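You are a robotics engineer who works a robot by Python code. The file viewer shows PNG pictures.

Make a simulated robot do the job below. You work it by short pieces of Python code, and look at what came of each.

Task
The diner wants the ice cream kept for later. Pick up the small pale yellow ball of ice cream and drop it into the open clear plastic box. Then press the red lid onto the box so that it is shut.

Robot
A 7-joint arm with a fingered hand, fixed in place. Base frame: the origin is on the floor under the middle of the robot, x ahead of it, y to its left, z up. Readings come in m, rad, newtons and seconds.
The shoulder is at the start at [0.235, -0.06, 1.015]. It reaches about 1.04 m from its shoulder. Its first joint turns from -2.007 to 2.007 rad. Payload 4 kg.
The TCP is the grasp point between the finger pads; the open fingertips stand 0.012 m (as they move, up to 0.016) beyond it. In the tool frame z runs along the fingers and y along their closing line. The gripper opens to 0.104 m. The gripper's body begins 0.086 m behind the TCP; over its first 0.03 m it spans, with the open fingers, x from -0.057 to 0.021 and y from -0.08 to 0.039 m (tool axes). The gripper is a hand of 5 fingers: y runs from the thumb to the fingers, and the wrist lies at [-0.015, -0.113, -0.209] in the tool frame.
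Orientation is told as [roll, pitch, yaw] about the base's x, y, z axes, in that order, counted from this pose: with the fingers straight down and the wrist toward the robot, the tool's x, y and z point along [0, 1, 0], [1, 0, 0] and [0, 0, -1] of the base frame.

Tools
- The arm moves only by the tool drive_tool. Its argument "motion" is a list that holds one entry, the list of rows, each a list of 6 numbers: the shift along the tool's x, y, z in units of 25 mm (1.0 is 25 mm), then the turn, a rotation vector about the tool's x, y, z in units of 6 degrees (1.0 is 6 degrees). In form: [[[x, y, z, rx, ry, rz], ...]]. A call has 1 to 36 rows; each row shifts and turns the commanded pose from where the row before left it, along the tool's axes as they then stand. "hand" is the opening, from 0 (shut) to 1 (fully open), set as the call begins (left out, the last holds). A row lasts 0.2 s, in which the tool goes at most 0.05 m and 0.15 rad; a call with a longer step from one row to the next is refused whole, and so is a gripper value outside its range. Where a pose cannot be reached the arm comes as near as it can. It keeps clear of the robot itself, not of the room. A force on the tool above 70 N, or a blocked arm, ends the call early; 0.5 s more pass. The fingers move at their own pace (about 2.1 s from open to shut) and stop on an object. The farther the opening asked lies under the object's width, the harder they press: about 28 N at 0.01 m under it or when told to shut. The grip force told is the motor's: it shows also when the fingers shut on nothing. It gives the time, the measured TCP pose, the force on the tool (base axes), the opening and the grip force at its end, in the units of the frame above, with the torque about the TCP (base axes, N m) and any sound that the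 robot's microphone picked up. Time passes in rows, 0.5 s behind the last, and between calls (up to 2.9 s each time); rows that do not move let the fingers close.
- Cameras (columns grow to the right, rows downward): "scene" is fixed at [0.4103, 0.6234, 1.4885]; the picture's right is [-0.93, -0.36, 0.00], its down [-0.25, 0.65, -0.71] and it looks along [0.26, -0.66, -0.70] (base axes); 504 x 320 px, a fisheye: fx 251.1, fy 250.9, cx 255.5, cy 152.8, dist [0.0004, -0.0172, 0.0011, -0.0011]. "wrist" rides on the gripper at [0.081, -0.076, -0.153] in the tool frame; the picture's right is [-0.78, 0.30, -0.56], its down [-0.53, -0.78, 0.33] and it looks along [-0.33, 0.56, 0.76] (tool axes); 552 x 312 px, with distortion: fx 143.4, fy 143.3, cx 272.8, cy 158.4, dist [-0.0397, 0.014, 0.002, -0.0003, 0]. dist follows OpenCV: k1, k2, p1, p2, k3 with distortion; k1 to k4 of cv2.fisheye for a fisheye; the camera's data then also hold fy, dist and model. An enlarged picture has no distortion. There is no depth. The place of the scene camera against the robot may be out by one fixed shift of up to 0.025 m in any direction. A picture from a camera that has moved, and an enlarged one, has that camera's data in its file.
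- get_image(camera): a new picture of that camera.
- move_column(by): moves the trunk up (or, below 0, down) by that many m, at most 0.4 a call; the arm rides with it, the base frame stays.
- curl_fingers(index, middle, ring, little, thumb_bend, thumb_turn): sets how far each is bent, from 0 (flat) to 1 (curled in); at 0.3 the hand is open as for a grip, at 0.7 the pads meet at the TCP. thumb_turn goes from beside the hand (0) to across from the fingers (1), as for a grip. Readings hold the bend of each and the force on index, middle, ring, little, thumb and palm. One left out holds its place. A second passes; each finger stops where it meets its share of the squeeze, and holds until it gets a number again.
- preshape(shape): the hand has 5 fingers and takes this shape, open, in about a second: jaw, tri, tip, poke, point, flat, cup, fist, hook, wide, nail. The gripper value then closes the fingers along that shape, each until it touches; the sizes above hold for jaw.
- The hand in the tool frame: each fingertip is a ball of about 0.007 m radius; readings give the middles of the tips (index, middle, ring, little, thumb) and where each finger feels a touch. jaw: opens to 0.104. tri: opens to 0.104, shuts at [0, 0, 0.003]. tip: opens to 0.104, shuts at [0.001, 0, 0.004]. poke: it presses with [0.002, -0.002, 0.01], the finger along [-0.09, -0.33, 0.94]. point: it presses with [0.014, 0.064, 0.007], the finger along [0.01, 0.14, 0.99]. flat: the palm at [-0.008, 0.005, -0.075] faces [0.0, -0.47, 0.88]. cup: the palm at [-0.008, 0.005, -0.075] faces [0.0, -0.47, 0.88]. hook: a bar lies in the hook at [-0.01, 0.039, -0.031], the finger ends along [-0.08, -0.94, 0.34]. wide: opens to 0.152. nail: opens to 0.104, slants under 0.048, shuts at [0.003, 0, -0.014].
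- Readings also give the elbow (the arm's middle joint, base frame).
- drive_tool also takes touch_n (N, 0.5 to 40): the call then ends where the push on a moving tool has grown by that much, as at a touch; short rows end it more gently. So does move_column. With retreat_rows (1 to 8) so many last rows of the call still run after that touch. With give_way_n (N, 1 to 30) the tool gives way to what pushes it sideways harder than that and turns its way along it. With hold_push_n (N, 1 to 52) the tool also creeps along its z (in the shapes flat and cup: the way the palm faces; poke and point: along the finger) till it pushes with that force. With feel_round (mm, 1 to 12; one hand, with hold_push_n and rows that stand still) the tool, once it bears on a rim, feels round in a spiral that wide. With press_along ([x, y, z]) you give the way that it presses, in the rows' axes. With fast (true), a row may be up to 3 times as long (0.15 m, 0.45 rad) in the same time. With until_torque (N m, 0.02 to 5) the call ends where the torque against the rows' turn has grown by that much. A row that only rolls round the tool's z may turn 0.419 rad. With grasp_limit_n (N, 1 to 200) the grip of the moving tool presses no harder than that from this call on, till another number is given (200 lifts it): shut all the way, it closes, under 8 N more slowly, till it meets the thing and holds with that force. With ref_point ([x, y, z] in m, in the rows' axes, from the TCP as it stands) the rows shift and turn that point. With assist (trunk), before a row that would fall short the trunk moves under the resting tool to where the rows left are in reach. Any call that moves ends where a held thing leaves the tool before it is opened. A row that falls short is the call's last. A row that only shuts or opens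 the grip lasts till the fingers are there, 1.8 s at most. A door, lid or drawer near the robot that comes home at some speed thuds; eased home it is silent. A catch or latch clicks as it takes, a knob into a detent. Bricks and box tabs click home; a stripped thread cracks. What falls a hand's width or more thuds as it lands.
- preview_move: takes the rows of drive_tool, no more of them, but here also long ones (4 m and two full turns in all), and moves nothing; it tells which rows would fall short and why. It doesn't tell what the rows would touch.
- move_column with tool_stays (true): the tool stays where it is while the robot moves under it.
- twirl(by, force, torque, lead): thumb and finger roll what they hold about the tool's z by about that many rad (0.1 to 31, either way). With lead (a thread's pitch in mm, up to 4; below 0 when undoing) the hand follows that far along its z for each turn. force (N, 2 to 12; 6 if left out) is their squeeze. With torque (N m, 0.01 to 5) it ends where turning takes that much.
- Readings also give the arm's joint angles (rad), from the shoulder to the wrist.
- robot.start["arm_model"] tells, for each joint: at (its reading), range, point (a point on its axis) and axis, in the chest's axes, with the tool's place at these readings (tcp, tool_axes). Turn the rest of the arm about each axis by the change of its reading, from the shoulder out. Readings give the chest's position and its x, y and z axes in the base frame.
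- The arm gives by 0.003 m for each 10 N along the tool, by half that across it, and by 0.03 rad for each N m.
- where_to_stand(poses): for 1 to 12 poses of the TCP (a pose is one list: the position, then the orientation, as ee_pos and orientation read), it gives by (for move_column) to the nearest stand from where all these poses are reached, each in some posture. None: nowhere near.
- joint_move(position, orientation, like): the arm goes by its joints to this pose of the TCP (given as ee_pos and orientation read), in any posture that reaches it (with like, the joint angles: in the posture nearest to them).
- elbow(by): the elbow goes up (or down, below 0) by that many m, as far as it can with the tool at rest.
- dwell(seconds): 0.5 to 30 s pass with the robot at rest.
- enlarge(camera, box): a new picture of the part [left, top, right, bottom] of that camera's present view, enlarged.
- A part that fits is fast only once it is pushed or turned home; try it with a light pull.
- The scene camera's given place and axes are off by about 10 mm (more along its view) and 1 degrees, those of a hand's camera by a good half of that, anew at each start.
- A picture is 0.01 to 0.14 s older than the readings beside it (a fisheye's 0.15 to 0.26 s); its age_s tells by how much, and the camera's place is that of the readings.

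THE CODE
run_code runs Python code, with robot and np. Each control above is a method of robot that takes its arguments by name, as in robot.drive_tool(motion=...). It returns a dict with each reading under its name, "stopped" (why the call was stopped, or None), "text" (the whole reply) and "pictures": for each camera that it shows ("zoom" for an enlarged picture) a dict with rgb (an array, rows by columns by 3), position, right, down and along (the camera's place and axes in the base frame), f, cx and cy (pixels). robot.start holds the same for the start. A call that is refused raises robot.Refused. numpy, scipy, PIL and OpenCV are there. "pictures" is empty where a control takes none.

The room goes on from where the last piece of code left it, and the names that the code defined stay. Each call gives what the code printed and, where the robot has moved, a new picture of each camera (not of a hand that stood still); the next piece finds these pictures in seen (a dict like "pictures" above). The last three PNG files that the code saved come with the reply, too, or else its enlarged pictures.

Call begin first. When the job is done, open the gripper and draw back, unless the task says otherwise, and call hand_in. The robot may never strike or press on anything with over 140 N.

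Request:
begin()

```text
The code runs in /workdir/runs/start0.
t: 0.0
ee_pos: [0.6161, -0.407, 1.0391]
orientation: [0.0, 0.002, 0.0]
contact_force: [0.0, -0.1, 0.3]
moment: [0.01, 0.01, 0.0]
width: 0.1038
finger_force: 0.1
shape: jaw
bend: [0.3, 0.3, 0.3, 0.3, 0.3, 0.97]
finger forces: [0.2, 0.1, 0.0, 0.0, 0.1, 0.0]
fingertips: [[0.0058, 0.0581, 0.0028], [-0.0114, 0.0587, 0.0033], [-0.0286, 0.0591, 0.0003], [-0.0433, 0.0577, -0.0186], [0.0, -0.0597, 0.0022]]
joint angles: [0.494, 0.197, -0.503, 1.984, -2.222, -0.808, 1.569]
elbow: [0.3296, -0.1331, 1.4249]
trunk travel left (down, up): [-0.55, 0.36]
chest position: [0.2361, -0.0003, 1.0146]
chest axes: [[1.0, -0.0002, -0.0008], [0.0002, 1.0, 0.0007], [0.0008, -0.0007, 1.0]]
at 0 s; pictures: scene, wrist
```

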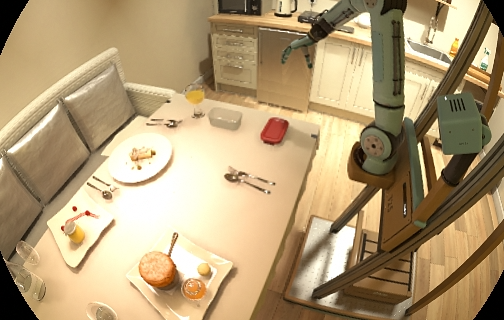

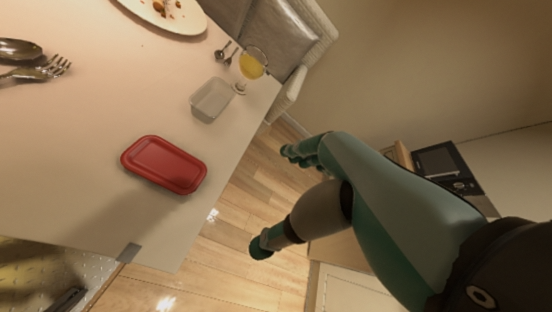

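```python
import json
s=robot.start
for k,v in s.items():
    if k not in('pictures',): print(k, v)
for c,p in s['pictures'].items():
    print(c,{k:v for k,v in p.items() if k!='rgb'})
r1=robot.enlarge(camera='scene',box=[170,75,310,165])
r2=robot.enlarge(camera='scene',box=[120,225,250,320])
print({k:v for k,v in r1['pictures']['zoom'].items() if k!='rgb'}, r1['pictures']['zoom']['rgb'].shape)
```

```text
stopped None
text t: 0.0
ee_pos: [0.6161, -0.407, 1.0391]
orientation: [0.0, 0.002, 0.0]
contact_force: [0.0, -0.1, 0.3]
moment: [0.01, 0.01, 0.0]
width: 0.1038
finger_force: 0.1
shape: jaw
bend: [0.3, 0.3, 0.3, 0.3, 0.3, 0.97]
finger forces: [0.2, 0.1, 0.0, 0.0, 0.1, 0.0]
fingertips: [[0.0058, 0.0581, 0.0028], [-0.0114, 0.0587, 0.0033], [-0.0286, 0.0591, 0.0003], [-0.0433, 0.0577, -0.0186], [0.0, -0.0597, 0.0022]]
joint angles: [0.494, 0.197, -0.503, 1.984, -2.222, -0.808, 1.569]
elbow: [0.3296, -0.1331, 1.4249]
trunk travel left (down, up): [-0.55, 0.36]
chest position: [0.2361, -0.0003, 1.0146]
chest axes: [[1.0, -0.0002, -0.0008], [0.0002, 1.0, 0.0007], [0.0008, -0.0007, 1.0]]
t 0.0
ee_pos [0.6161, -0.407, 1.0391]
orientation [0.0, 0.002, 0.0]
contact_force [0.0, -0.1, 0.3]
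moment [0.01, 0.01, 0.0]
width 0.1038
finger_force 0.1
shape jaw
bend [0.3, 0.3, 0.3, 0.3, 0.3, 0.97]
finger forces [0.2, 0.1, 0.0, 0.0, 0.1, 0.0]
fingertips [[0.0058, 0.0581, 0.0028], [-0.0114, 0.0587, 0.0033], [-0.0286, 0.0591, 0.0003], [-0.0433, 0.0577, -0.0186], [0.0, -0.0597, 0.0022]]
joint angles [0.494, 0.197, -0.503, 1.984, -2.222, -0.808, 1.569]
elbow [0.3296, -0.1331, 1.4249]
trunk travel left (down, up) [-0.55, 0.36]
chest position [0.2361, -0.0003, 1.0146]
chest axes [[1.0, -0.0002, -0.0008], [0.0002, 1.0, 0.0007], [0.0008, -0.0007, 1.0]]
arm_model {'at': [0.49306, 0.19757, -0.50213, 1.98496, -2.22163, -0.80809, 1.56975], 'range': [[-1.95477, 1.95477], [-0.31416, 2.70526], [-2.56563, 2.56563], [0.03491, 2.56563], [-2.86234, 2.86234], [-2.00713, 2.00713], [-3.00197, 3.00197]], 'point': [[-0.0008, -0.0594, -0.0994], [-0.0008, -0.0593, 0.0006], [0.0211, -0.0711, 0.1253], [0.0934, -0.1317, 0.4096], [0.1582, -0.2355, 0.3764], [0.2644, -0.4205, 0.2355], [0.3066, -0.4206, 0.1796]], 'axis': [[0.0008, -0.0007, -1.0], [0.4733, 0.8809, -0.0002], [0.1722, -0.0923, 0.9807], [0.8307, 0.5488, -0.0942], [0.4155, -0.7235, -0.5513], [-0.7981, 0.0008, -0.6025], [0.6025, -0.0007, -0.7981]], 'slides': [False, False, False, False, False, False, False], 'tcp': [0.3781, -0.4057, 0.0263], 'tool_axes': [[0.0002, 1.0, -0.0007], [1.0, -0.0002, 0.0008], [0.0008, -0.0007, -1.0]]}
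scene {'position': array([0.4103, 0.6234, 1.4885]), 'right': array([-0.9319, -0.3628,  0.    ]), 'down': array([-0.2545,  0.6537, -0.7126]), 'along': array([ 0.2586, -0.6641, -0.7016]), 'f': 251.1, 'cx': 255.5, 'cy': 152.8, 'fy': 250.9, 'dist': array([ 0.0004, -0.0172,  0.0011, -0.0011]), 'model': 'fisheye', 'age_s': 0.175}
wrist {'position': array([ 0.5385, -0.3261,  1.1932]), 'right': array([ 0.2961, -0.776 ,  0.5569]), 'down': array([-0.7768, -0.5349, -0.3322]), 'along': array([ 0.5557, -0.3342, -0.7612]), 'f': 143.4, 'cx': 272.8, 'cy': 158.4, 'fy': 143.3, 'dist': array([-0.0397,  0.014 ,  0.002 , -0.0003,  0.    ]), 'model': 'radial', 'age_s': 0.013}
{'position': array([0.4103, 0.6234, 1.4885]), 'right': array([-0.9319, -0.3628,  0.    ]), 'down': array([-0.2545,  0.6537, -0.7126]), 'along': array([ 0.2586, -0.6641, -0.7016]), 'f': 846.3, 'cx': 310.7, 'cy': 371.9, 'age_s': 0.175} (504, 504, 3)
at 0 s; pictures: 002_zoom.png, 003_zoom.png
```

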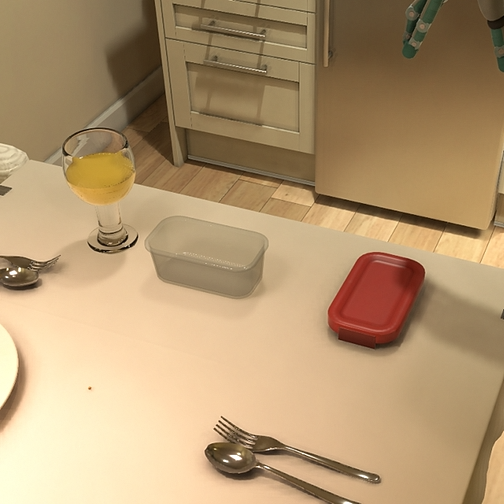

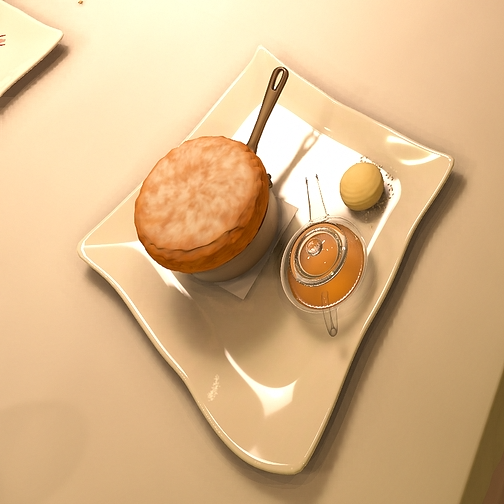

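```python
import cv2
from scipy.spatial.transform import Rotation as Rot
from PIL import Image
np.set_printoptions(precision=4,suppress=True,linewidth=160)
def ray(p,u,v):
    f=p['f']; fy=p.get('fy',f)
    K=np.array([[f,0,p['cx']],[0,fy,p['cy']],[0,0,1.]])
    pt=np.array([[[u,v]]],float)
    if p.get('model')=='fisheye':
        x,y=cv2.fisheye.undistortPoints(pt,K,np.array(p['dist'],float))[0,0]
    elif 'dist' in p and p['dist'] is not None:
        x,y=cv2.undistortPointsIter(pt,K,np.array(p['dist'],float),None,None,(cv2.TERM_CRITERIA_COUNT|cv2.TERM_CRITERIA_EPS,100,1e-9))[0,0]
    else:
        x,y=(u-p['cx'])/f,(v-p['cy'])/fy
    d=np.array(p['along'])+x*np.array(p['right'])+y*np.array(p['down'])
    return np.array(p['position'],float),d/np.linalg.norm(d)
def proj(p,X):
    X=np.atleast_2d(X).astype(float)-np.array(p['position'])
    c=np.stack([X@p['right'],X@p['down'],X@p['along']],1)
    f=p['f']; fy=p.get('fy',f)
    K=np.array([[f,0,p['cx']],[0,fy,p['cy']],[0,0,1.]])
    if p.get('model')=='fisheye':
        return cv2.fisheye.projectPoints(c[None],np.zeros(3),np.zeros(3),K,np.array(p['dist'],float))[0][0]
    d=np.array(p['dist'],float) if p.get('dist') is not None else np.zeros(5)
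    return cv2.projectPoints(c,np.zeros(3),np.zeros(3),K,d)[0][:,0]
def onz(p,u,v,z):
    o,d=ray(p,u,v); return o+d*(z-o[2])/d[2]
def tri(obs):
    A=np.zeros((3,3));b=np.zeros(3);rs=[]
    for p,u,v in obs:
        o,d=ray(p,u,v);M=np.eye(3)-np.outer(d,d);A+=M;b+=M@o;rs.append((o,M))
    X=np.linalg.solve(A,b)
    return X,[round(float(np.linalg.norm(M@(X-o))),4) for o,M in rs]
R0=np.array([[0,1,0],[1,0,0],[0,0,-1.]]).T
def rpy2R(o): return Rot.from_euler('xyz',o).as_matrix()@R0
def R2rpy(R): return Rot.from_matrix(R@R0.T).as_euler('xyz')
def zoom(cam,box,name=None):
    r=robot.enlarge(camera=cam,box=box); return r['pictures']['zoom']
zA=r1['pictures']['zoom']; zB=r2['pictures']['zoom']
z1=zoom('wrist',[110,115,220,215])
z2=zoom('wrist',[175,40,285,140])
z3=zoom('scene',[250,105,300,155])
S0=s['pictures']['scene'];W0=s['pictures']['wrist']
print(tri([(S0,274,130),(W0,163,164)]))
print(tri([(S0,225,116),(W0,212,97)]))
print(tri([(S0,199,114),(W0,240,88)]))
```

```text
(array([ 0.6493, -0.2356,  0.7591]), [0.0047, 0.0047])
(array([ 0.8944, -0.2172,  0.7916]), [0.0028, 0.0028])
(array([ 1.0747, -0.2556,  0.7389]), [0.0076, 0.0076])
at 0 s; pictures: 004_zoom.png, 005_zoom.png, 006_zoom.png
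```

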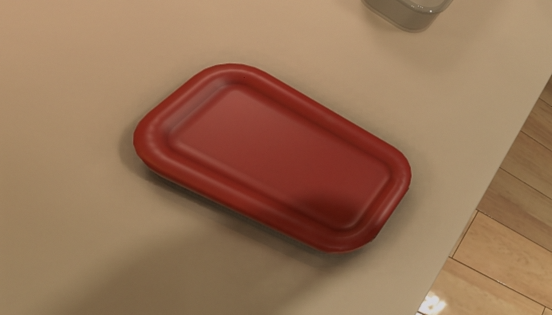

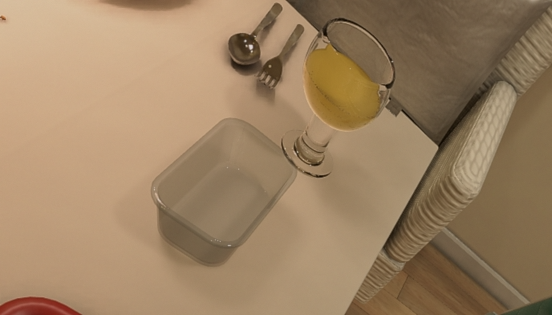

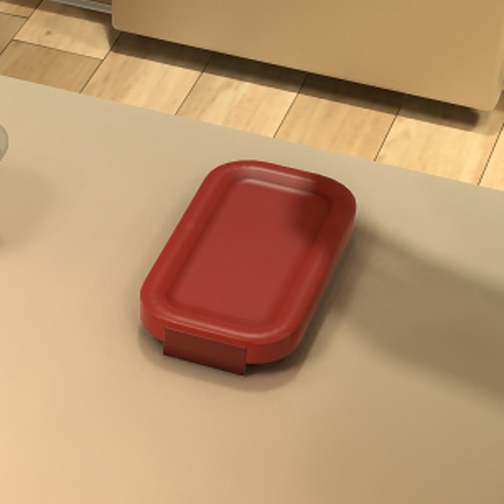

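```python
def show(r,keys=('t','ee_pos','orientation','contact_force','moment','width','finger_force','finger forces','stopped')):
    print({k:r.get(k) for k in keys})
    for l in r['text'].split('\n'):
        if not any(l.startswith(k) for k in ('t:','ee_pos','orientation','contact_force','moment','width','finger_force','shape','bend','finger forces','fingertips','joint angles','elbow','trunk','chest')): print('  >',l)
last=s
def cur(): return np.array(last['ee_pos'],float),rpy2R(last['orientation'])
def rows_to(p0,Ra,p1,Rb,step=0.03,astep=0.1,nmin=1):
    rv=Rot.from_matrix(Ra.T@Rb).as_rotvec()
    n=int(max(nmin,np.ceil(np.linalg.norm(p1-p0)/step),np.ceil(np.linalg.norm(rv)/astep)))
    rows=[];R=Ra.copy()
    for i in range(n):
        d=R.T@((p1-p0)/n)
        rows.append(list(d/0.025)+list(rv/n/np.deg2rad(6)))
        R=R@Rot.from_rotvec(rv/n).as_matrix()
    return [[float(x) for x in r] for r in rows]
def go(p1,Rb=None,step=0.03,astep=0.1,quiet=False,pad=0,**kw):
    global last
    p0,Ra=cur()
    if Rb is None: Rb=Ra
    rows=rows_to(p0,Ra,np.array(p1,float),Rb,step,astep)+[[0]*6]*pad
    while rows:
        last=robot.drive_tool(motion=[rows[:36]],**kw); rows=rows[36:]
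        if last['stopped']: break
    if not quiet: show(last)
    return last
def prev(p1,Rb=None):
    p0,Ra=cur()
    if Rb is None: Rb=Ra
    rows=rows_to(p0,Ra,np.array(p1,float),Rb,0.06,0.2)
    print(robot.preview_move(motion=[rows])['text'])
zt=0.75
print('ball',onz(zB,362,185,0.78),'jug',onz(zB,322,262,0.79),'pot',onz(zB,203,205,0.83),'handle',onz(zB,281,72,0.82))
for nm,uv in dict(a=(262,45),b=(453,160),c=(300,472),d=(78,248)).items(): print(nm,onz(zB,*uv,0.77))
print('lid',[onz(zA,*uv,0.765) for uv in [(360,253),(428,262),(398,335),(326,322)]])
print('box',[onz(zA,*uv,0.80) for uv in [(168,214),(272,236),(252,272),(141,246)]])
print('glass',onz(zA,112,238,0.75))
print('table',[onz(S0,*uv,0.75) for uv in [(319,125),(177,93),(262,280)]])
```

```text
ball [0.6352 0.4572 0.78  ] jug [0.6323 0.5271 0.79  ] pot [0.739  0.5329 0.83  ] handle [0.7525 0.4032 0.82  ]
a [0.8162 0.3677 0.77  ]
b [0.5668 0.4022 0.77  ]
c [0.578  0.6494 0.77  ]
d [0.8507 0.595  0.77  ]
lid [array([ 0.6991, -0.3113,  0.765 ]), array([ 0.6033, -0.3261,  0.765 ]), array([ 0.5976, -0.1643,  0.765 ]), array([ 0.6919, -0.1545,  0.765 ])]
box [array([ 0.9712, -0.2543,  0.8   ]), array([ 0.8114, -0.2589,  0.8   ]), array([ 0.8042, -0.1751,  0.8   ]), array([ 0.969 , -0.1726,  0.8   ])]
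glass [ 1.0595 -0.2324  0.75  ]
table [array([ 0.4647, -0.3674,  0.75  ]), array([ 1.3011, -0.3787,  0.75  ]), array([0.4712, 0.4144, 0.75  ])]
at 0 s; pictures: none, as the robot has not moved
```

```python
go([0.66,-0.25,0.97],R0,pad=2)
V={}
def snap(name):
    p=robot.get_image(camera='wrist')['pictures']['wrist']; V[name]=p; return p
def zpt(cam,X,half,name=None,base=None):
    p=base if base is not None else robot.get_image(camera=cam)['pictures'][cam]
    u,v=proj(p,X)[0]; H,W=p['rgb'].shape[:2]
    hx=half; hy=half*H/W if cam=='wrist' else half
    b=[int(max(0,u-hx)),int(max(0,v-hy)),int(min(W,u+hx)),int(min(H,v+hy))]
    z=zoom(cam,b)
    if name: V[name]=z
    return z
p=snap('a')
zpt('wrist',[0.648,-0.238,0.76],80,'a_lid',p);zpt('wrist',[0.89,-0.215,0.78],55,'a_box',p)
```

```text
{'t': 2.4, 'ee_pos': [0.6594, -0.2506, 0.9726], 'orientation': [0.002, 0.004, 0.0], 'contact_force': [-0.5, -0.8, 1.2], 'moment': [0.0, 0.0, -0.01], 'width': 0.1038, 'finger_force': 0.1, 'finger forces': [0.0, 0.0, 0.1, 0.0, 0.0, 0.0], 'stopped': None}
  > mean force: [0.28, 0.13, 0.04]
  > joints allow a turn about the tool's z of: [0.349, -5.411]
at 2 s; pictures: scene, wrist, 009_zoom.png, 010_zoom.png
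```

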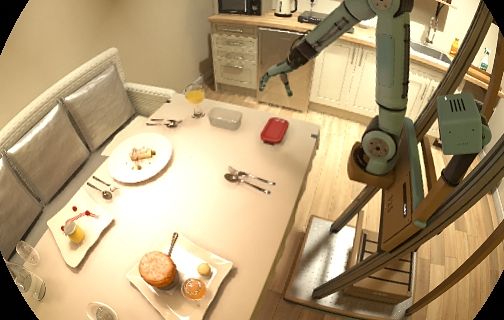

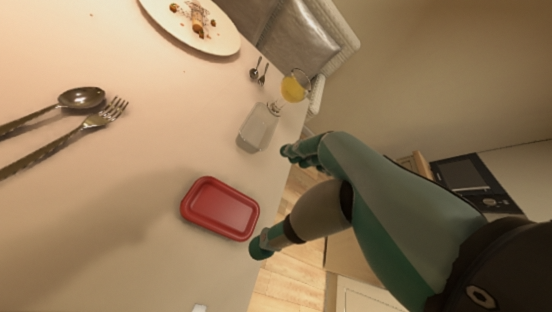

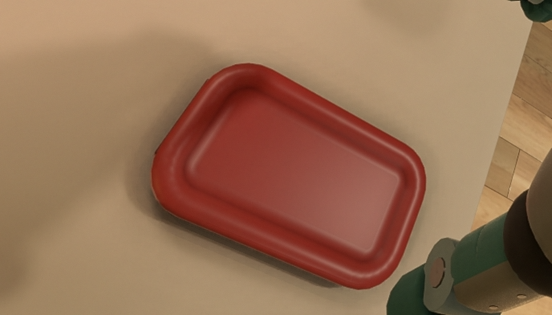

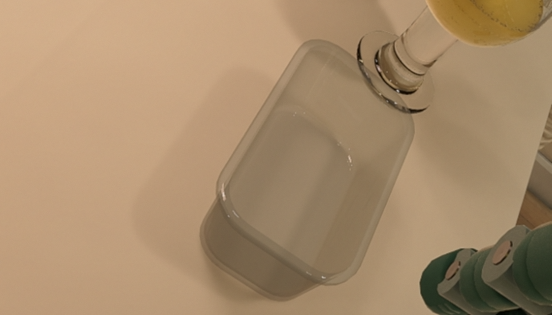

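```python
go([0.86,-0.27,0.98],R0,pad=2)
p=snap('b')
zpt('wrist',[0.89,-0.215,0.78],70,'b_box',p)
zpt('wrist',[0.648,-0.238,0.76],90,'b_lid',p) if proj(p,[0.648,-0.238,0.76])[0][1]<330 else None
```

```text
{'t': 4.4, 'ee_pos': [0.8596, -0.2699, 0.9787], 'orientation': [-0.001, -0.003, 0.001], 'contact_force': [-0.4, -0.1, 0.1], 'moment': [-0.02, 0.03, 0.01], 'width': 0.1035, 'finger_force': 0.0, 'finger forces': [0.0, 0.1, 0.0, 0.0, 0.0, 0.0], 'stopped': None}
  > mean force: [0.5, -0.29, 0.13]
  > joints allow a turn about the tool's z of: [0.873, -2.269]
at 4 s; pictures: scene, wrist, 014_zoom.png, 015_zoom.png
```

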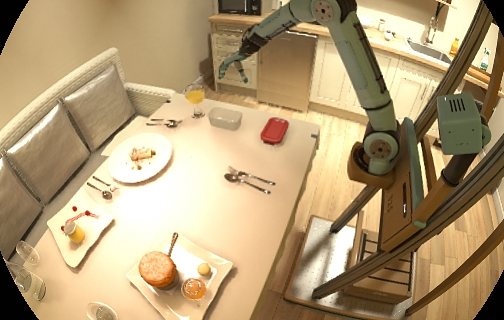

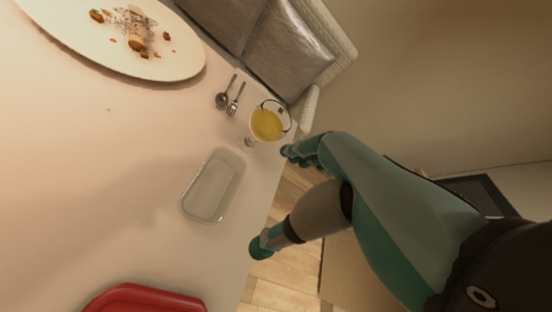

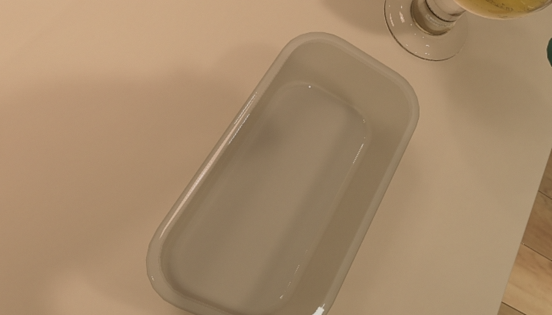

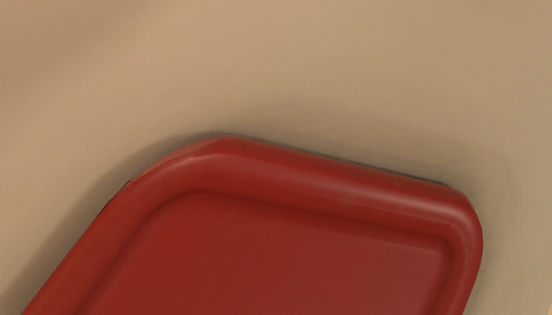

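```python
V['b_box2']=zoom('wrist',[130,125,300,235])
def ortho(p,c,z,half=0.11,res=0.0005,grid=True):
    n=int(2*half/res)
    # image: up = +x, left = +y
    ii,jj=np.meshgrid(np.arange(n),np.arange(n),indexing='ij')
    X=np.stack([c[0]+half-(ii+.5)*res,c[1]+half-(jj+.5)*res,np.full(ii.shape,z)],-1).reshape(-1,3)
    uv=proj(p,X).reshape(n,n,2).astype(np.float32)
    im=cv2.remap(np.ascontiguousarray(p['rgb']),uv[...,0],uv[...,1],cv2.INTER_CUBIC)
    if grid:
        im=im.copy()
        for x in np.arange(np.ceil((c[0]-half)/0.02)*0.02,c[0]+half,0.02):
            i=int(round((c[0]+half-x)/res)); ov=im.copy(); cv2.line(ov,(0,i),(n,i),(0,0,255),1); im=cv2.addWeighted(ov,0.25,im,0.75,0); cv2.putText(im,'%.2f'%x,(0,i-1),0,0.33,(0,0,160),1)
        for y in np.arange(np.ceil((c[1]-half)/0.02)*0.02,c[1]+half,0.02):
            j=int(round((c[1]+half-y)/res)); ov=im.copy(); cv2.line(ov,(j,0),(j,n),(0,0,255),1); im=cv2.addWeighted(ov,0.25,im,0.75,0); cv2.putText(im,'%.2f'%y,(j-16,10),0,0.33,(0,0,160),1)
    return im
def save(name,*ims): Image.fromarray(np.hstack(ims)).save(name)
c=[0.89,-0.22]
save('o1.png',*[ortho(p,c,0.80) for p in (z2,V['a_box'],V['b_box2'])])
c=[0.65,-0.24]
save('o2.png',*[ortho(p,c,0.77) for p in (z1,V['a_lid'],z3)])
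```

```text
at 4 s; pictures: o1.png, o2.png
```

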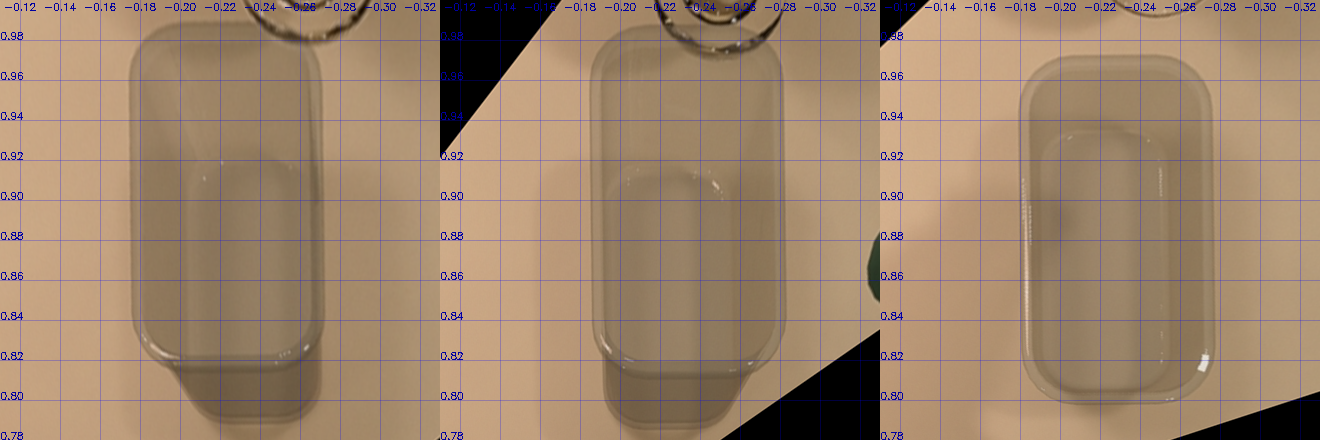

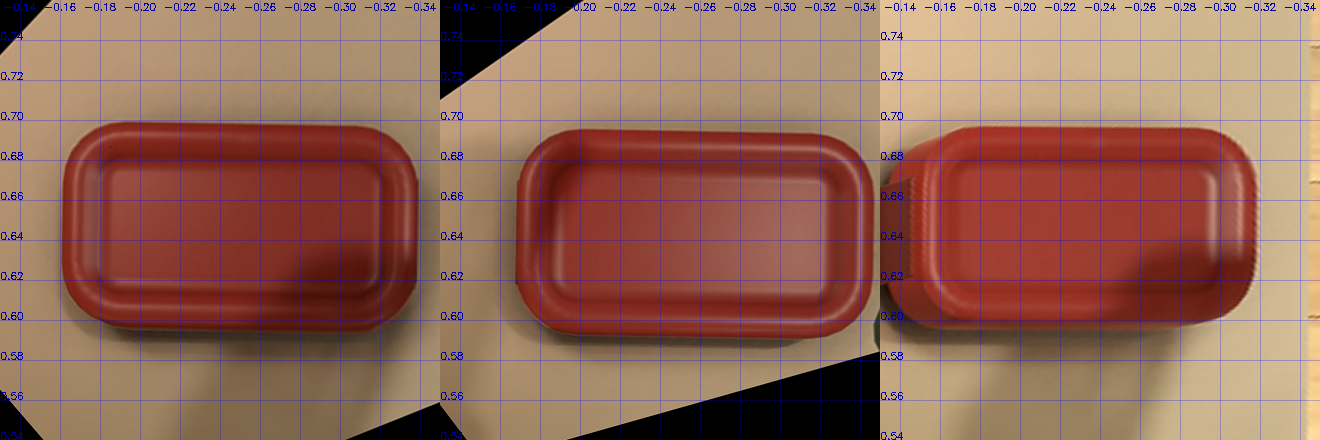

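```python
def Ry(deg,roll=0,pitch=0): return rpy2R(np.deg2rad([roll,pitch,deg]))
CAL=[]
def calsnap(boxes=None):
    p=robot.get_image(camera='wrist')['pictures']['wrist']
    e=dict(p=p,pos=np.array(last['ee_pos']),R=rpy2R(last['orientation']),z=[])
    CAL.append(e); return e
prev([0.64,0.44,0.98],Ry(20))
go([0.66,0.1,1.0],Ry(10),step=0.04,quiet=True)
go([0.64,0.44,0.98],Ry(20),step=0.04,pad=3)
print(last['joint angles'],last['elbow'])
e=calsnap()
e['z'].append(zpt('wrist',[0.68,0.48,0.79],110,'c_plate',e['p']))
zpt('wrist',[0.635,0.45,0.79],46,'c_ball',e['p'])
```

```text
every row is in reach
fingertips at the last pose, as now bent (base frame): [[0.693, 0.467, 0.977], [0.7, 0.451, 0.976], [0.706, 0.435, 0.98], [0.709, 0.42, 0.999], [0.585, 0.421, 0.978]]
{'t': 9.9, 'ee_pos': [0.649, 0.2723, 0.9894], 'orientation': [0.0, 0.007, 0.256], 'contact_force': [-0.5, 0.7, -0.5], 'moment': [0.0, -0.01, -0.03], 'width': 0.1035, 'finger_force': 0.0, 'finger forces': [0.0, 0.0, 0.0, 0.1, 0.0, 0.0], 'stopped': None}
  > out of reach, approached as far as the arm can: row 5 (row 5: the arm would meet the robot's body; short by 0.018 m and 0.017 rad)
  > joints allow a turn about the tool's z of: [0.0, -4.363]
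[-1.803, 0.464, -1.292, 2.126, -2.484, -0.318, 2.997] [0.2238, 0.145, 1.3872]
at 10 s; pictures: scene, wrist, 022_zoom.png, 023_zoom.png
```

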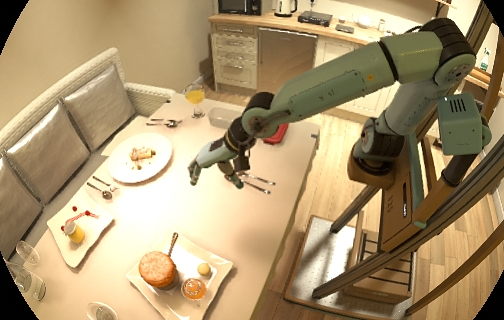

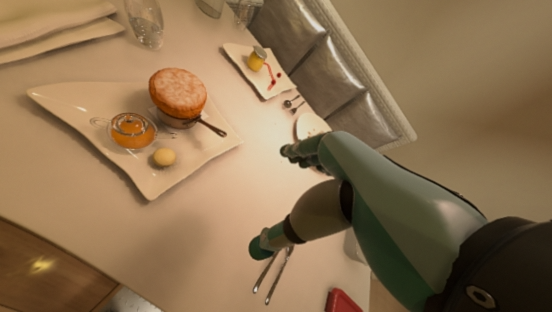

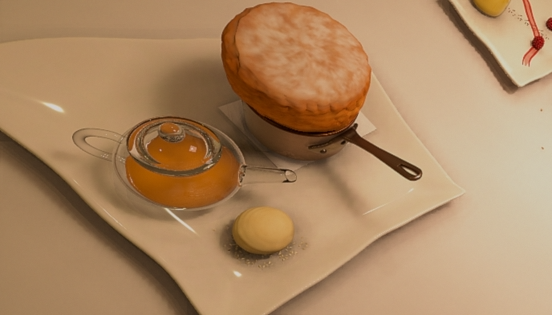

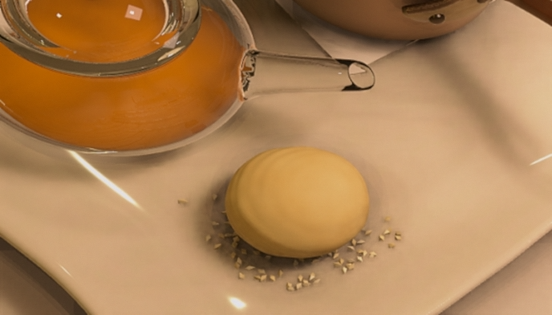

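```python
cp=V['c_plate'];cb=V['c_ball']
for nm,a,b in [('ball',(362,185),(262,230)),('knob',(316,246),(171,130)),('spout',(312,177),(290,176)),('handle hole',(278,78),(408,170)),('corner a',(262,45),(465,192)),('pothandle',(335,335),(73,138)),('souffle',(203,198),(300,52))]:
    print(nm,tri([(zB,*a),(cp,*b)]))
for yaw in (0,30,45,60,75,90,110):
    print(yaw,robot.where_to_stand(poses=[[0.635,0.445,0.79,0,0,np.deg2rad(yaw)],[0.635,0.445,0.95,0,0,np.deg2rad(yaw)]])['text'])
for yaw in (45,60,90):
    p0,Ra=cur()
    rows=rows_to(p0,Ra,p0,Ry(yaw),0.06,0.2)+rows_to(p0,Ry(yaw),np.array([0.635,0.445,0.95]),Ry(yaw),0.05,0.2)+rows_to(np.array([0.635,0.445,0.95]),Ry(yaw),np.array([0.635,0.445,0.79]),Ry(yaw),0.05,0.2)
    print(yaw,robot.preview_move(motion=[rows])['text'])
```

```text
ball (array([0.6413, 0.4487, 0.7464]), [0.0045, 0.0045])
knob (array([0.6337, 0.5224, 0.8172]), [0.0012, 0.0012])
spout (array([0.6835, 0.4672, 0.7754]), [0.0015, 0.0015])
handle hole (array([0.762 , 0.4033, 0.8015]), [0.0009, 0.0009])
corner a (array([0.8446, 0.3507, 0.7271]), [0.0038, 0.0038])
pothandle (array([0.5951, 0.5666, 0.7766]), [0.0021, 0.0021])
souffle (array([0.7408, 0.5293, 0.842 ]), [0.0037, 0.0037])
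0 by: 0.0
30 by: 0.0
45 by: 0.0
60 by: 0.0
75 by: 0.0
90 by: 0.0
110 by: 0.0
45 every row is in reach
fingertips at the last pose, as now bent (base frame): [[0.674, 0.491, 0.788], [0.687, 0.479, 0.787], [0.699, 0.467, 0.791], [0.708, 0.455, 0.81], [0.596, 0.403, 0.788]]
60 every row is in reach
fingertips at the last pose, as now bent (base frame): [[0.661, 0.498, 0.788], [0.676, 0.491, 0.787], [0.691, 0.482, 0.791], [0.702, 0.473, 0.81], [0.608, 0.394, 0.788]]
90 every row is in reach
fingertips at the last pose, as now bent (base frame): [[0.631, 0.503, 0.788], [0.648, 0.504, 0.787], [0.665, 0.504, 0.791], [0.68, 0.502, 0.81], [0.637, 0.386, 0.789]]
at 10 s; pictures: scene, wrist
```

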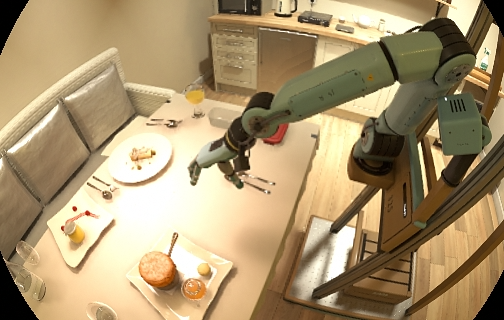

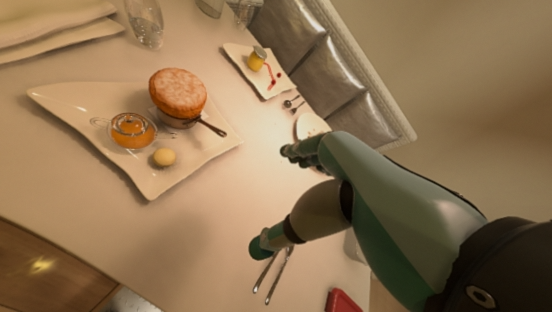

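```python
def calview(pos,R,tgt,half,name,**kw):
    r=go(pos,R,step=0.035,pad=3,**kw)
    e=calsnap(); e['z'].append(zpt('wrist',tgt,half,name,e['p'])); return e
go(cur()[0],Ry(60),quiet=True)
calview([0.64,0.44,0.98],Ry(60),[0.68,0.48,0.79],110,'d_plate')
print(last['joint angles'])
calview([0.68,0.46,0.98],Ry(105),[0.68,0.48,0.79],110,'e_plate')
print(last['joint angles'])
```

```text
{'t': 15.0, 'ee_pos': [0.6413, 0.4396, 0.9831], 'orientation': [0.0, -0.004, 1.049], 'contact_force': [0.1, -0.1, 0.6], 'moment': [0.0, -0.03, -0.03], 'width': 0.1035, 'finger_force': 0.1, 'finger forces': [0.0, 0.0, 0.0, 0.0, 0.0, 0.0], 'stopped': None}
  > mean force: [-0.13, 0.05, -0.02]
  > joints allow a turn about the tool's z of: [0.349, -2.443]
[-1.281, 0.478, -0.597, 1.801, -2.126, -0.471, 2.093]
{'t': 17.9, 'ee_pos': [0.6783, 0.4594, 0.9796], 'orientation': [0.007, 0.004, 1.832], 'contact_force': [-0.6, 0.2, -0.1], 'moment': [0.02, 0.03, -0.01], 'width': 0.1035, 'finger_force': 0.0, 'finger forces': [0.1, 0.0, 0.1, 0.0, 0.1, 0.0], 'stopped': None}
  > mean force: [-0.02, 0.09, -0.18]
  > joints allow a turn about the tool's z of: [1.047, -1.396]
[-0.922, 0.67, -0.346, 1.403, -2.175, -1.045, 1.492]
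at 18 s; pictures: scene, wrist, 039_zoom.png, 042_zoom.png
```

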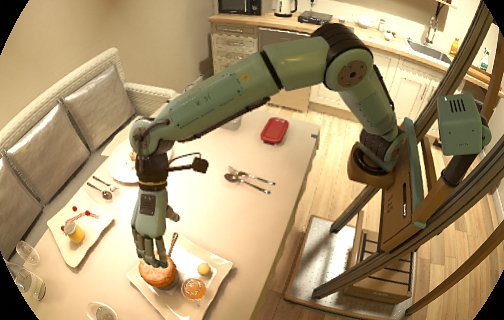

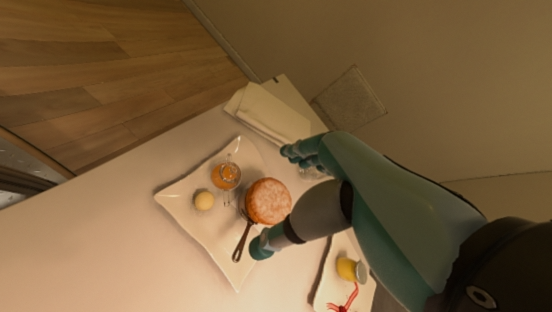

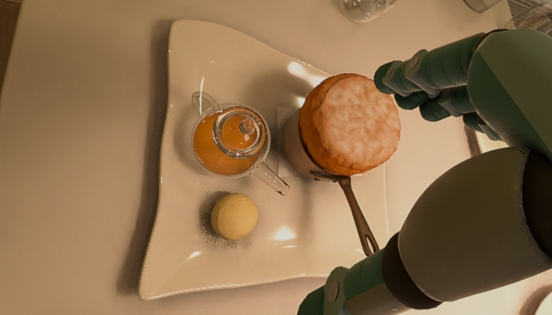

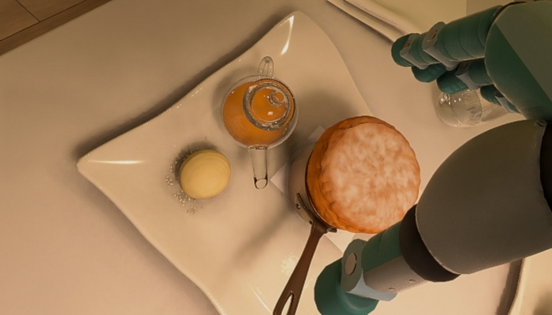

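```python
cd=V['d_plate'];ce=V['e_plate']
for nm,a,b,c_ in [('ball',(262,230),(234,216),(205,174)),('knob',(171,130),(246,126),(276,98)),('spout',(290,176),(284,189),(261,184))]:
    print(nm,tri([(cp,*a),(cd,*b),(ce,*c_)]))
B0=tri([(cp,262,230),(cd,234,216),(ce,205,174)])[0]
CAL[0]['zb']=cb
CAL[-1]['zb']=zpt('wrist',B0,46,None,CAL[-1]['p'])
def calview2(pos,R):
    e=calview(pos,R,[0.68,0.48,0.79],110,None,quiet=True); e['zb']=zpt('wrist',B0,46,None,e['p']); print(last['ee_pos'],last['orientation'],last['stopped'],[l for l in last['text'].split('\n') if 'reach' in l]); return e
calview2([0.62,0.44,0.95],Ry(135))
calview2([0.62,0.42,0.93],Ry(85))
calview2([0.62,0.42,0.93],Ry(48))
save('o1.png',*[e['zb']['rgb'][:,100:450] for e in CAL[2:]])
```

```text
ball (array([0.6338, 0.4301, 0.7847]), [0.0079, 0.0031, 0.0072])
knob (array([0.6295, 0.5009, 0.8424]), [0.0066, 0.0032, 0.0057])
spout (array([0.6737, 0.448 , 0.8114]), [0.007, 0.0028, 0.0064])
[0.6205, 0.4405, 0.9495] [-0.008, 0.0, 2.362] None []
[0.6197, 0.4197, 0.9292] [0.002, 0.005, 1.48] None []
[0.6199, 0.4211, 0.9303] [0.007, -0.003, 0.835] None []
at 24 s; pictures: scene, wrist, o1.png
```

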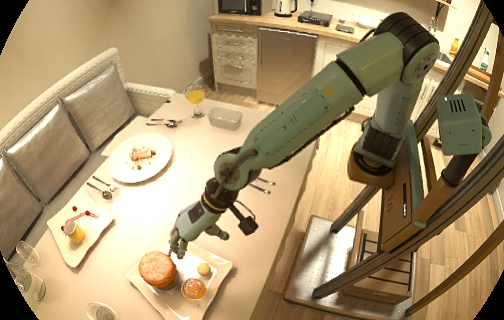

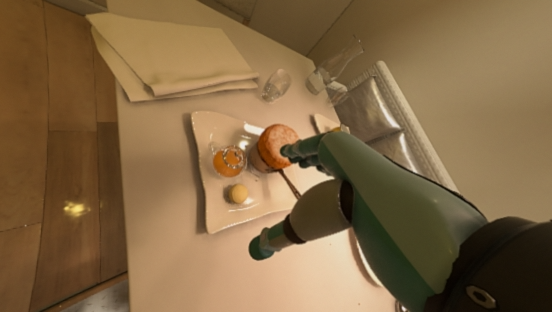

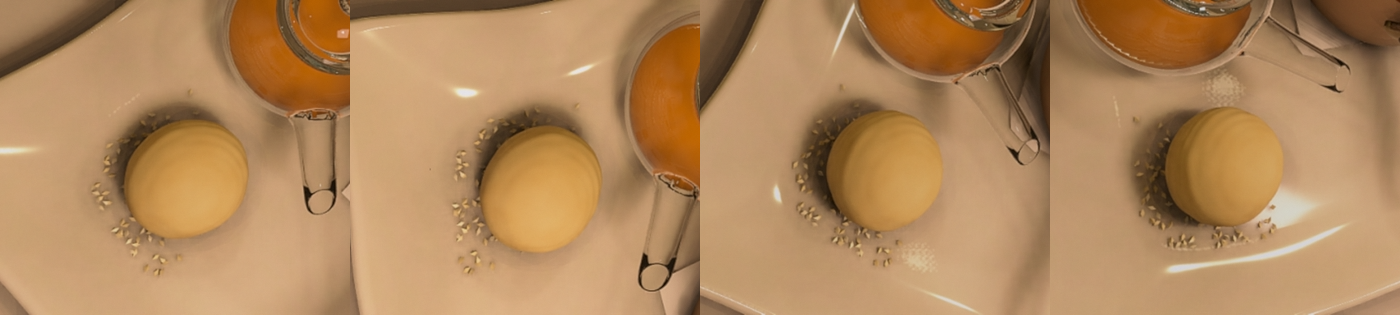

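```python
from scipy.optimize import least_squares
from scipy import ndimage as ndi
def ballfit(z,seed):
    im=cv2.GaussianBlur(z['rgb'],(0,0),1.0).astype(float)
    r,g,b=im[...,0],im[...,1],im[...,2]
    f=(g-b)/(r+g+b+1)
    f2=g/(r+1)
    m=(f>0.155)&(f2>0.6)
    m=ndi.binary_opening(m,iterations=3)
    lab,n=ndi.label(m); m=ndi.binary_fill_holes(lab==lab[int(seed[1]),int(seed[0])])
    cs,_=cv2.findContours(m.astype(np.uint8),cv2.RETR_EXTERNAL,cv2.CHAIN_APPROX_NONE)
    c=cs[0][:,0].astype(float)
    D=np.array([ray(z,*q)[1] for q in c])
    w=np.linalg.lstsq(D,np.ones(len(D)),rcond=None)[0]
    ang=np.arccos(1/np.linalg.norm(w)); ax=w/np.linalg.norm(w)
    uv=proj(z,np.array(z['position'])+ax)[0]
    vis=z['rgb'].copy(); cv2.drawContours(vis,cs,-1,(0,0,255),1); cv2.circle(vis,tuple(int(round(x)) for x in uv),2,(255,0,0),-1)
    return uv,ang,vis
idx=[0,2,3,4,5]
vs=[]
for i in idx:
    z=CAL[i]['zb']; sd=proj(z,B0)[0] if i else (298,202)
    uv,ang,vis=ballfit(z,sd); CAL[i]['ball']=(uv,ang); vs.append(vis); print(i,uv,ang*np.linalg.norm(B0-z['position'])*2)
Image.fromarray(np.vstack([np.hstack(vs[:3]),np.hstack(vs[3:]+[vs[0]*0])])).save('o1.png')
zs=[e['z'][0]['rgb'] for e in CAL]
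print([z.shape for z in zs])
Image.fromarray(np.vstack([np.hstack([z[:315] for z in zs[:3]]),np.hstack([z[:315] for z in zs[3:]])])).save('o2.png')
```

```text
0 [290.7302 205.7116] 0.03771895540826631
2 [284.4917 171.8065] 0.037425607875851544
3 [290.0071 180.9364] 0.03734553952831136
4 [277.2887 165.2033] 0.03843511557904616
5 [265.7188 165.5559] 0.039531921066384805
[(315, 552, 3), (315, 552, 3), (315, 552, 3), (315, 552, 3), (315, 552, 3), (315, 552, 3)]
at 24 s; pictures: o1.png, o2.png
```

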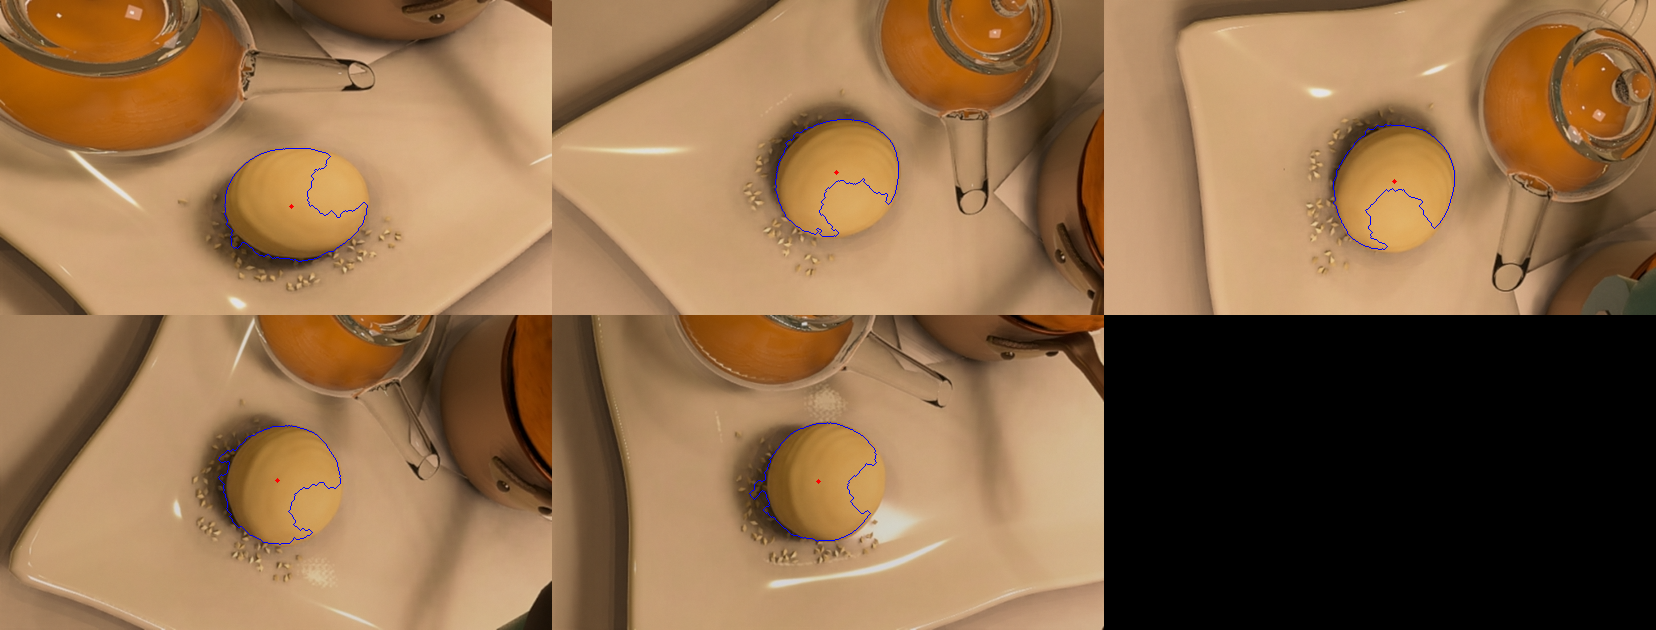

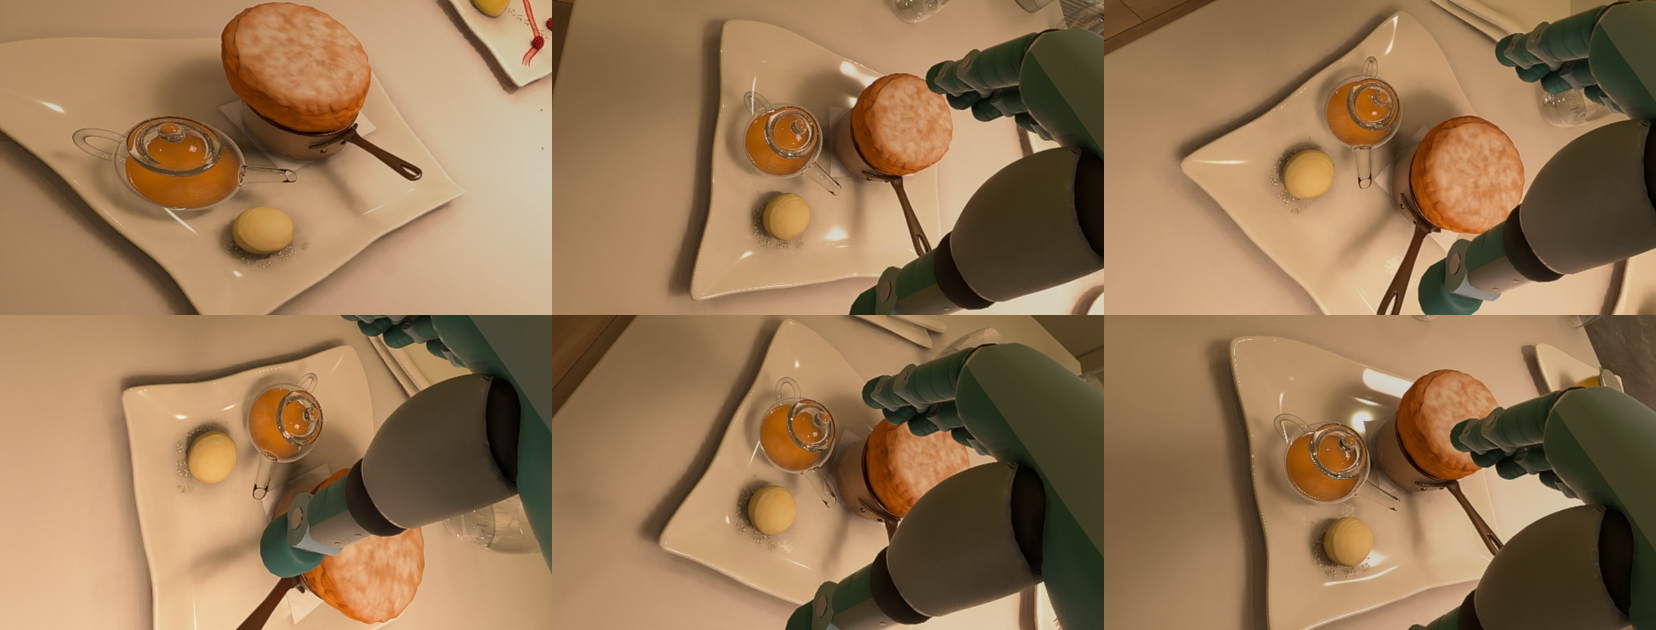

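```python
def corr(p,x):
    q=dict(p); Rc=np.stack([p['right'],p['down'],p['along']],1)
    q['position']=np.array(p['position'])+Rc@x[:3]
    Rn=Rc@Rot.from_rotvec(x[3:6]).as_matrix()
    q['right'],q['down'],q['along']=Rn.T
    return q
Z=lambda i:CAL[i]['zb']; Y=lambda i:CAL[i]['z'][0]
feat={
'ball':[(Z(0),297,203.5),(Z(2),285.5,178.5),(Z(3),291,188.5),(Z(4),284,170),(Z(5),274,167),(Y(1),234,216)],
'seed':[(Z(0),183,202),(Z(2),289,92),(Z(3),327,105),(Z(4),241,87),(Z(5),186,120)],
'spout':[(Z(0),361,75),(Z(2),420,199),(Z(3),405,276),(Z(4),428,151),(Z(5),389,77)],
'rivet':[(Z(0),437,19),(Z(2),510,256),(Z(4),504,171),(Z(5),456,40)],
'knob':[(Y(0),171,130),(Y(1),246,126),(Y(2),276,98),(Y(3),309,99),(Y(4),264,101),(Y(5),244,126)],
}
def fitcal(feat,sig=0.0007):
    def res(x):
        out=[x[:3]/0.005,x[3:]/0.008]
        for k,obs in feat.items():
            ob=[(corr(p,x),u,v) for p,u,v in obs]
            X,_=tri(ob)
            for p,u,v in ob:
                o,d=ray(p,u,v); out.append(np.cross(d,X-o)/sig)
        return np.concatenate(out)
    r=least_squares(res,np.zeros(6),x_scale=0.005)
    print('x',r.x,'sd',np.sqrt(np.diag(np.linalg.inv(r.jac.T@r.jac))))
    for k,obs in feat.items(): print(k,tri([(corr(p,r.x),u,v) for p,u,v in obs]))
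    return r.x
XC=fitcal(feat)
```

```text
x [ 0.001  -0.0033  0.0038  0.0203  0.004  -0.0114] sd [0.0031 0.0022 0.004  0.0052 0.0053 0.0025]
ball (array([0.6369, 0.4364, 0.7882]), [0.0007, 0.0005, 0.0007, 0.0007, 0.0014, 0.0005])
seed (array([0.6142, 0.4612, 0.7767]), [0.0005, 0.0005, 0.0007, 0.001, 0.0013])
spout (array([0.6746, 0.4544, 0.8187]), [0.0005, 0.0004, 0.0007, 0.0005, 0.0012])
rivet (array([0.7172, 0.4648, 0.8058]), [0.0001, 0.0005, 0.0007, 0.0009])
knob (array([0.6305, 0.5072, 0.8436]), [0.002, 0.001, 0.0004, 0.0009, 0.0042, 0.0016])
at 24 s; pictures: none, as the robot has not moved
```

```python
p=robot.get_image(camera='wrist')['pictures']['wrist']
zf=zoom('wrist',[230,130,370,270])
P,Rr=cur()
tips=np.array(last['fingertips'])@Rr.T+P
im=cv2.resize(zf['rgb'],None,fx=2,fy=2,interpolation=cv2.INTER_CUBIC)
for q,col in ((zf,(255,0,0)),(corr(zf,XC),(0,255,255))):
    for t in tips:
        uv=proj(q,t)[0]; rad=0.007*q['f']/((t-q['position'])@q['along'])
        cv2.circle(im,(int(uv[0]*2),int(uv[1]*2)),int(rad*2),col,1)
Image.fromarray(im).save('o1.png')
c=[0.66,0.46]
save('o2.png',*[ortho(corr(Y(i),XC),c,0.79,half=0.13) for i in (1,2,3)])
```

```text
at 24 s; pictures: o1.png, o2.png
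```

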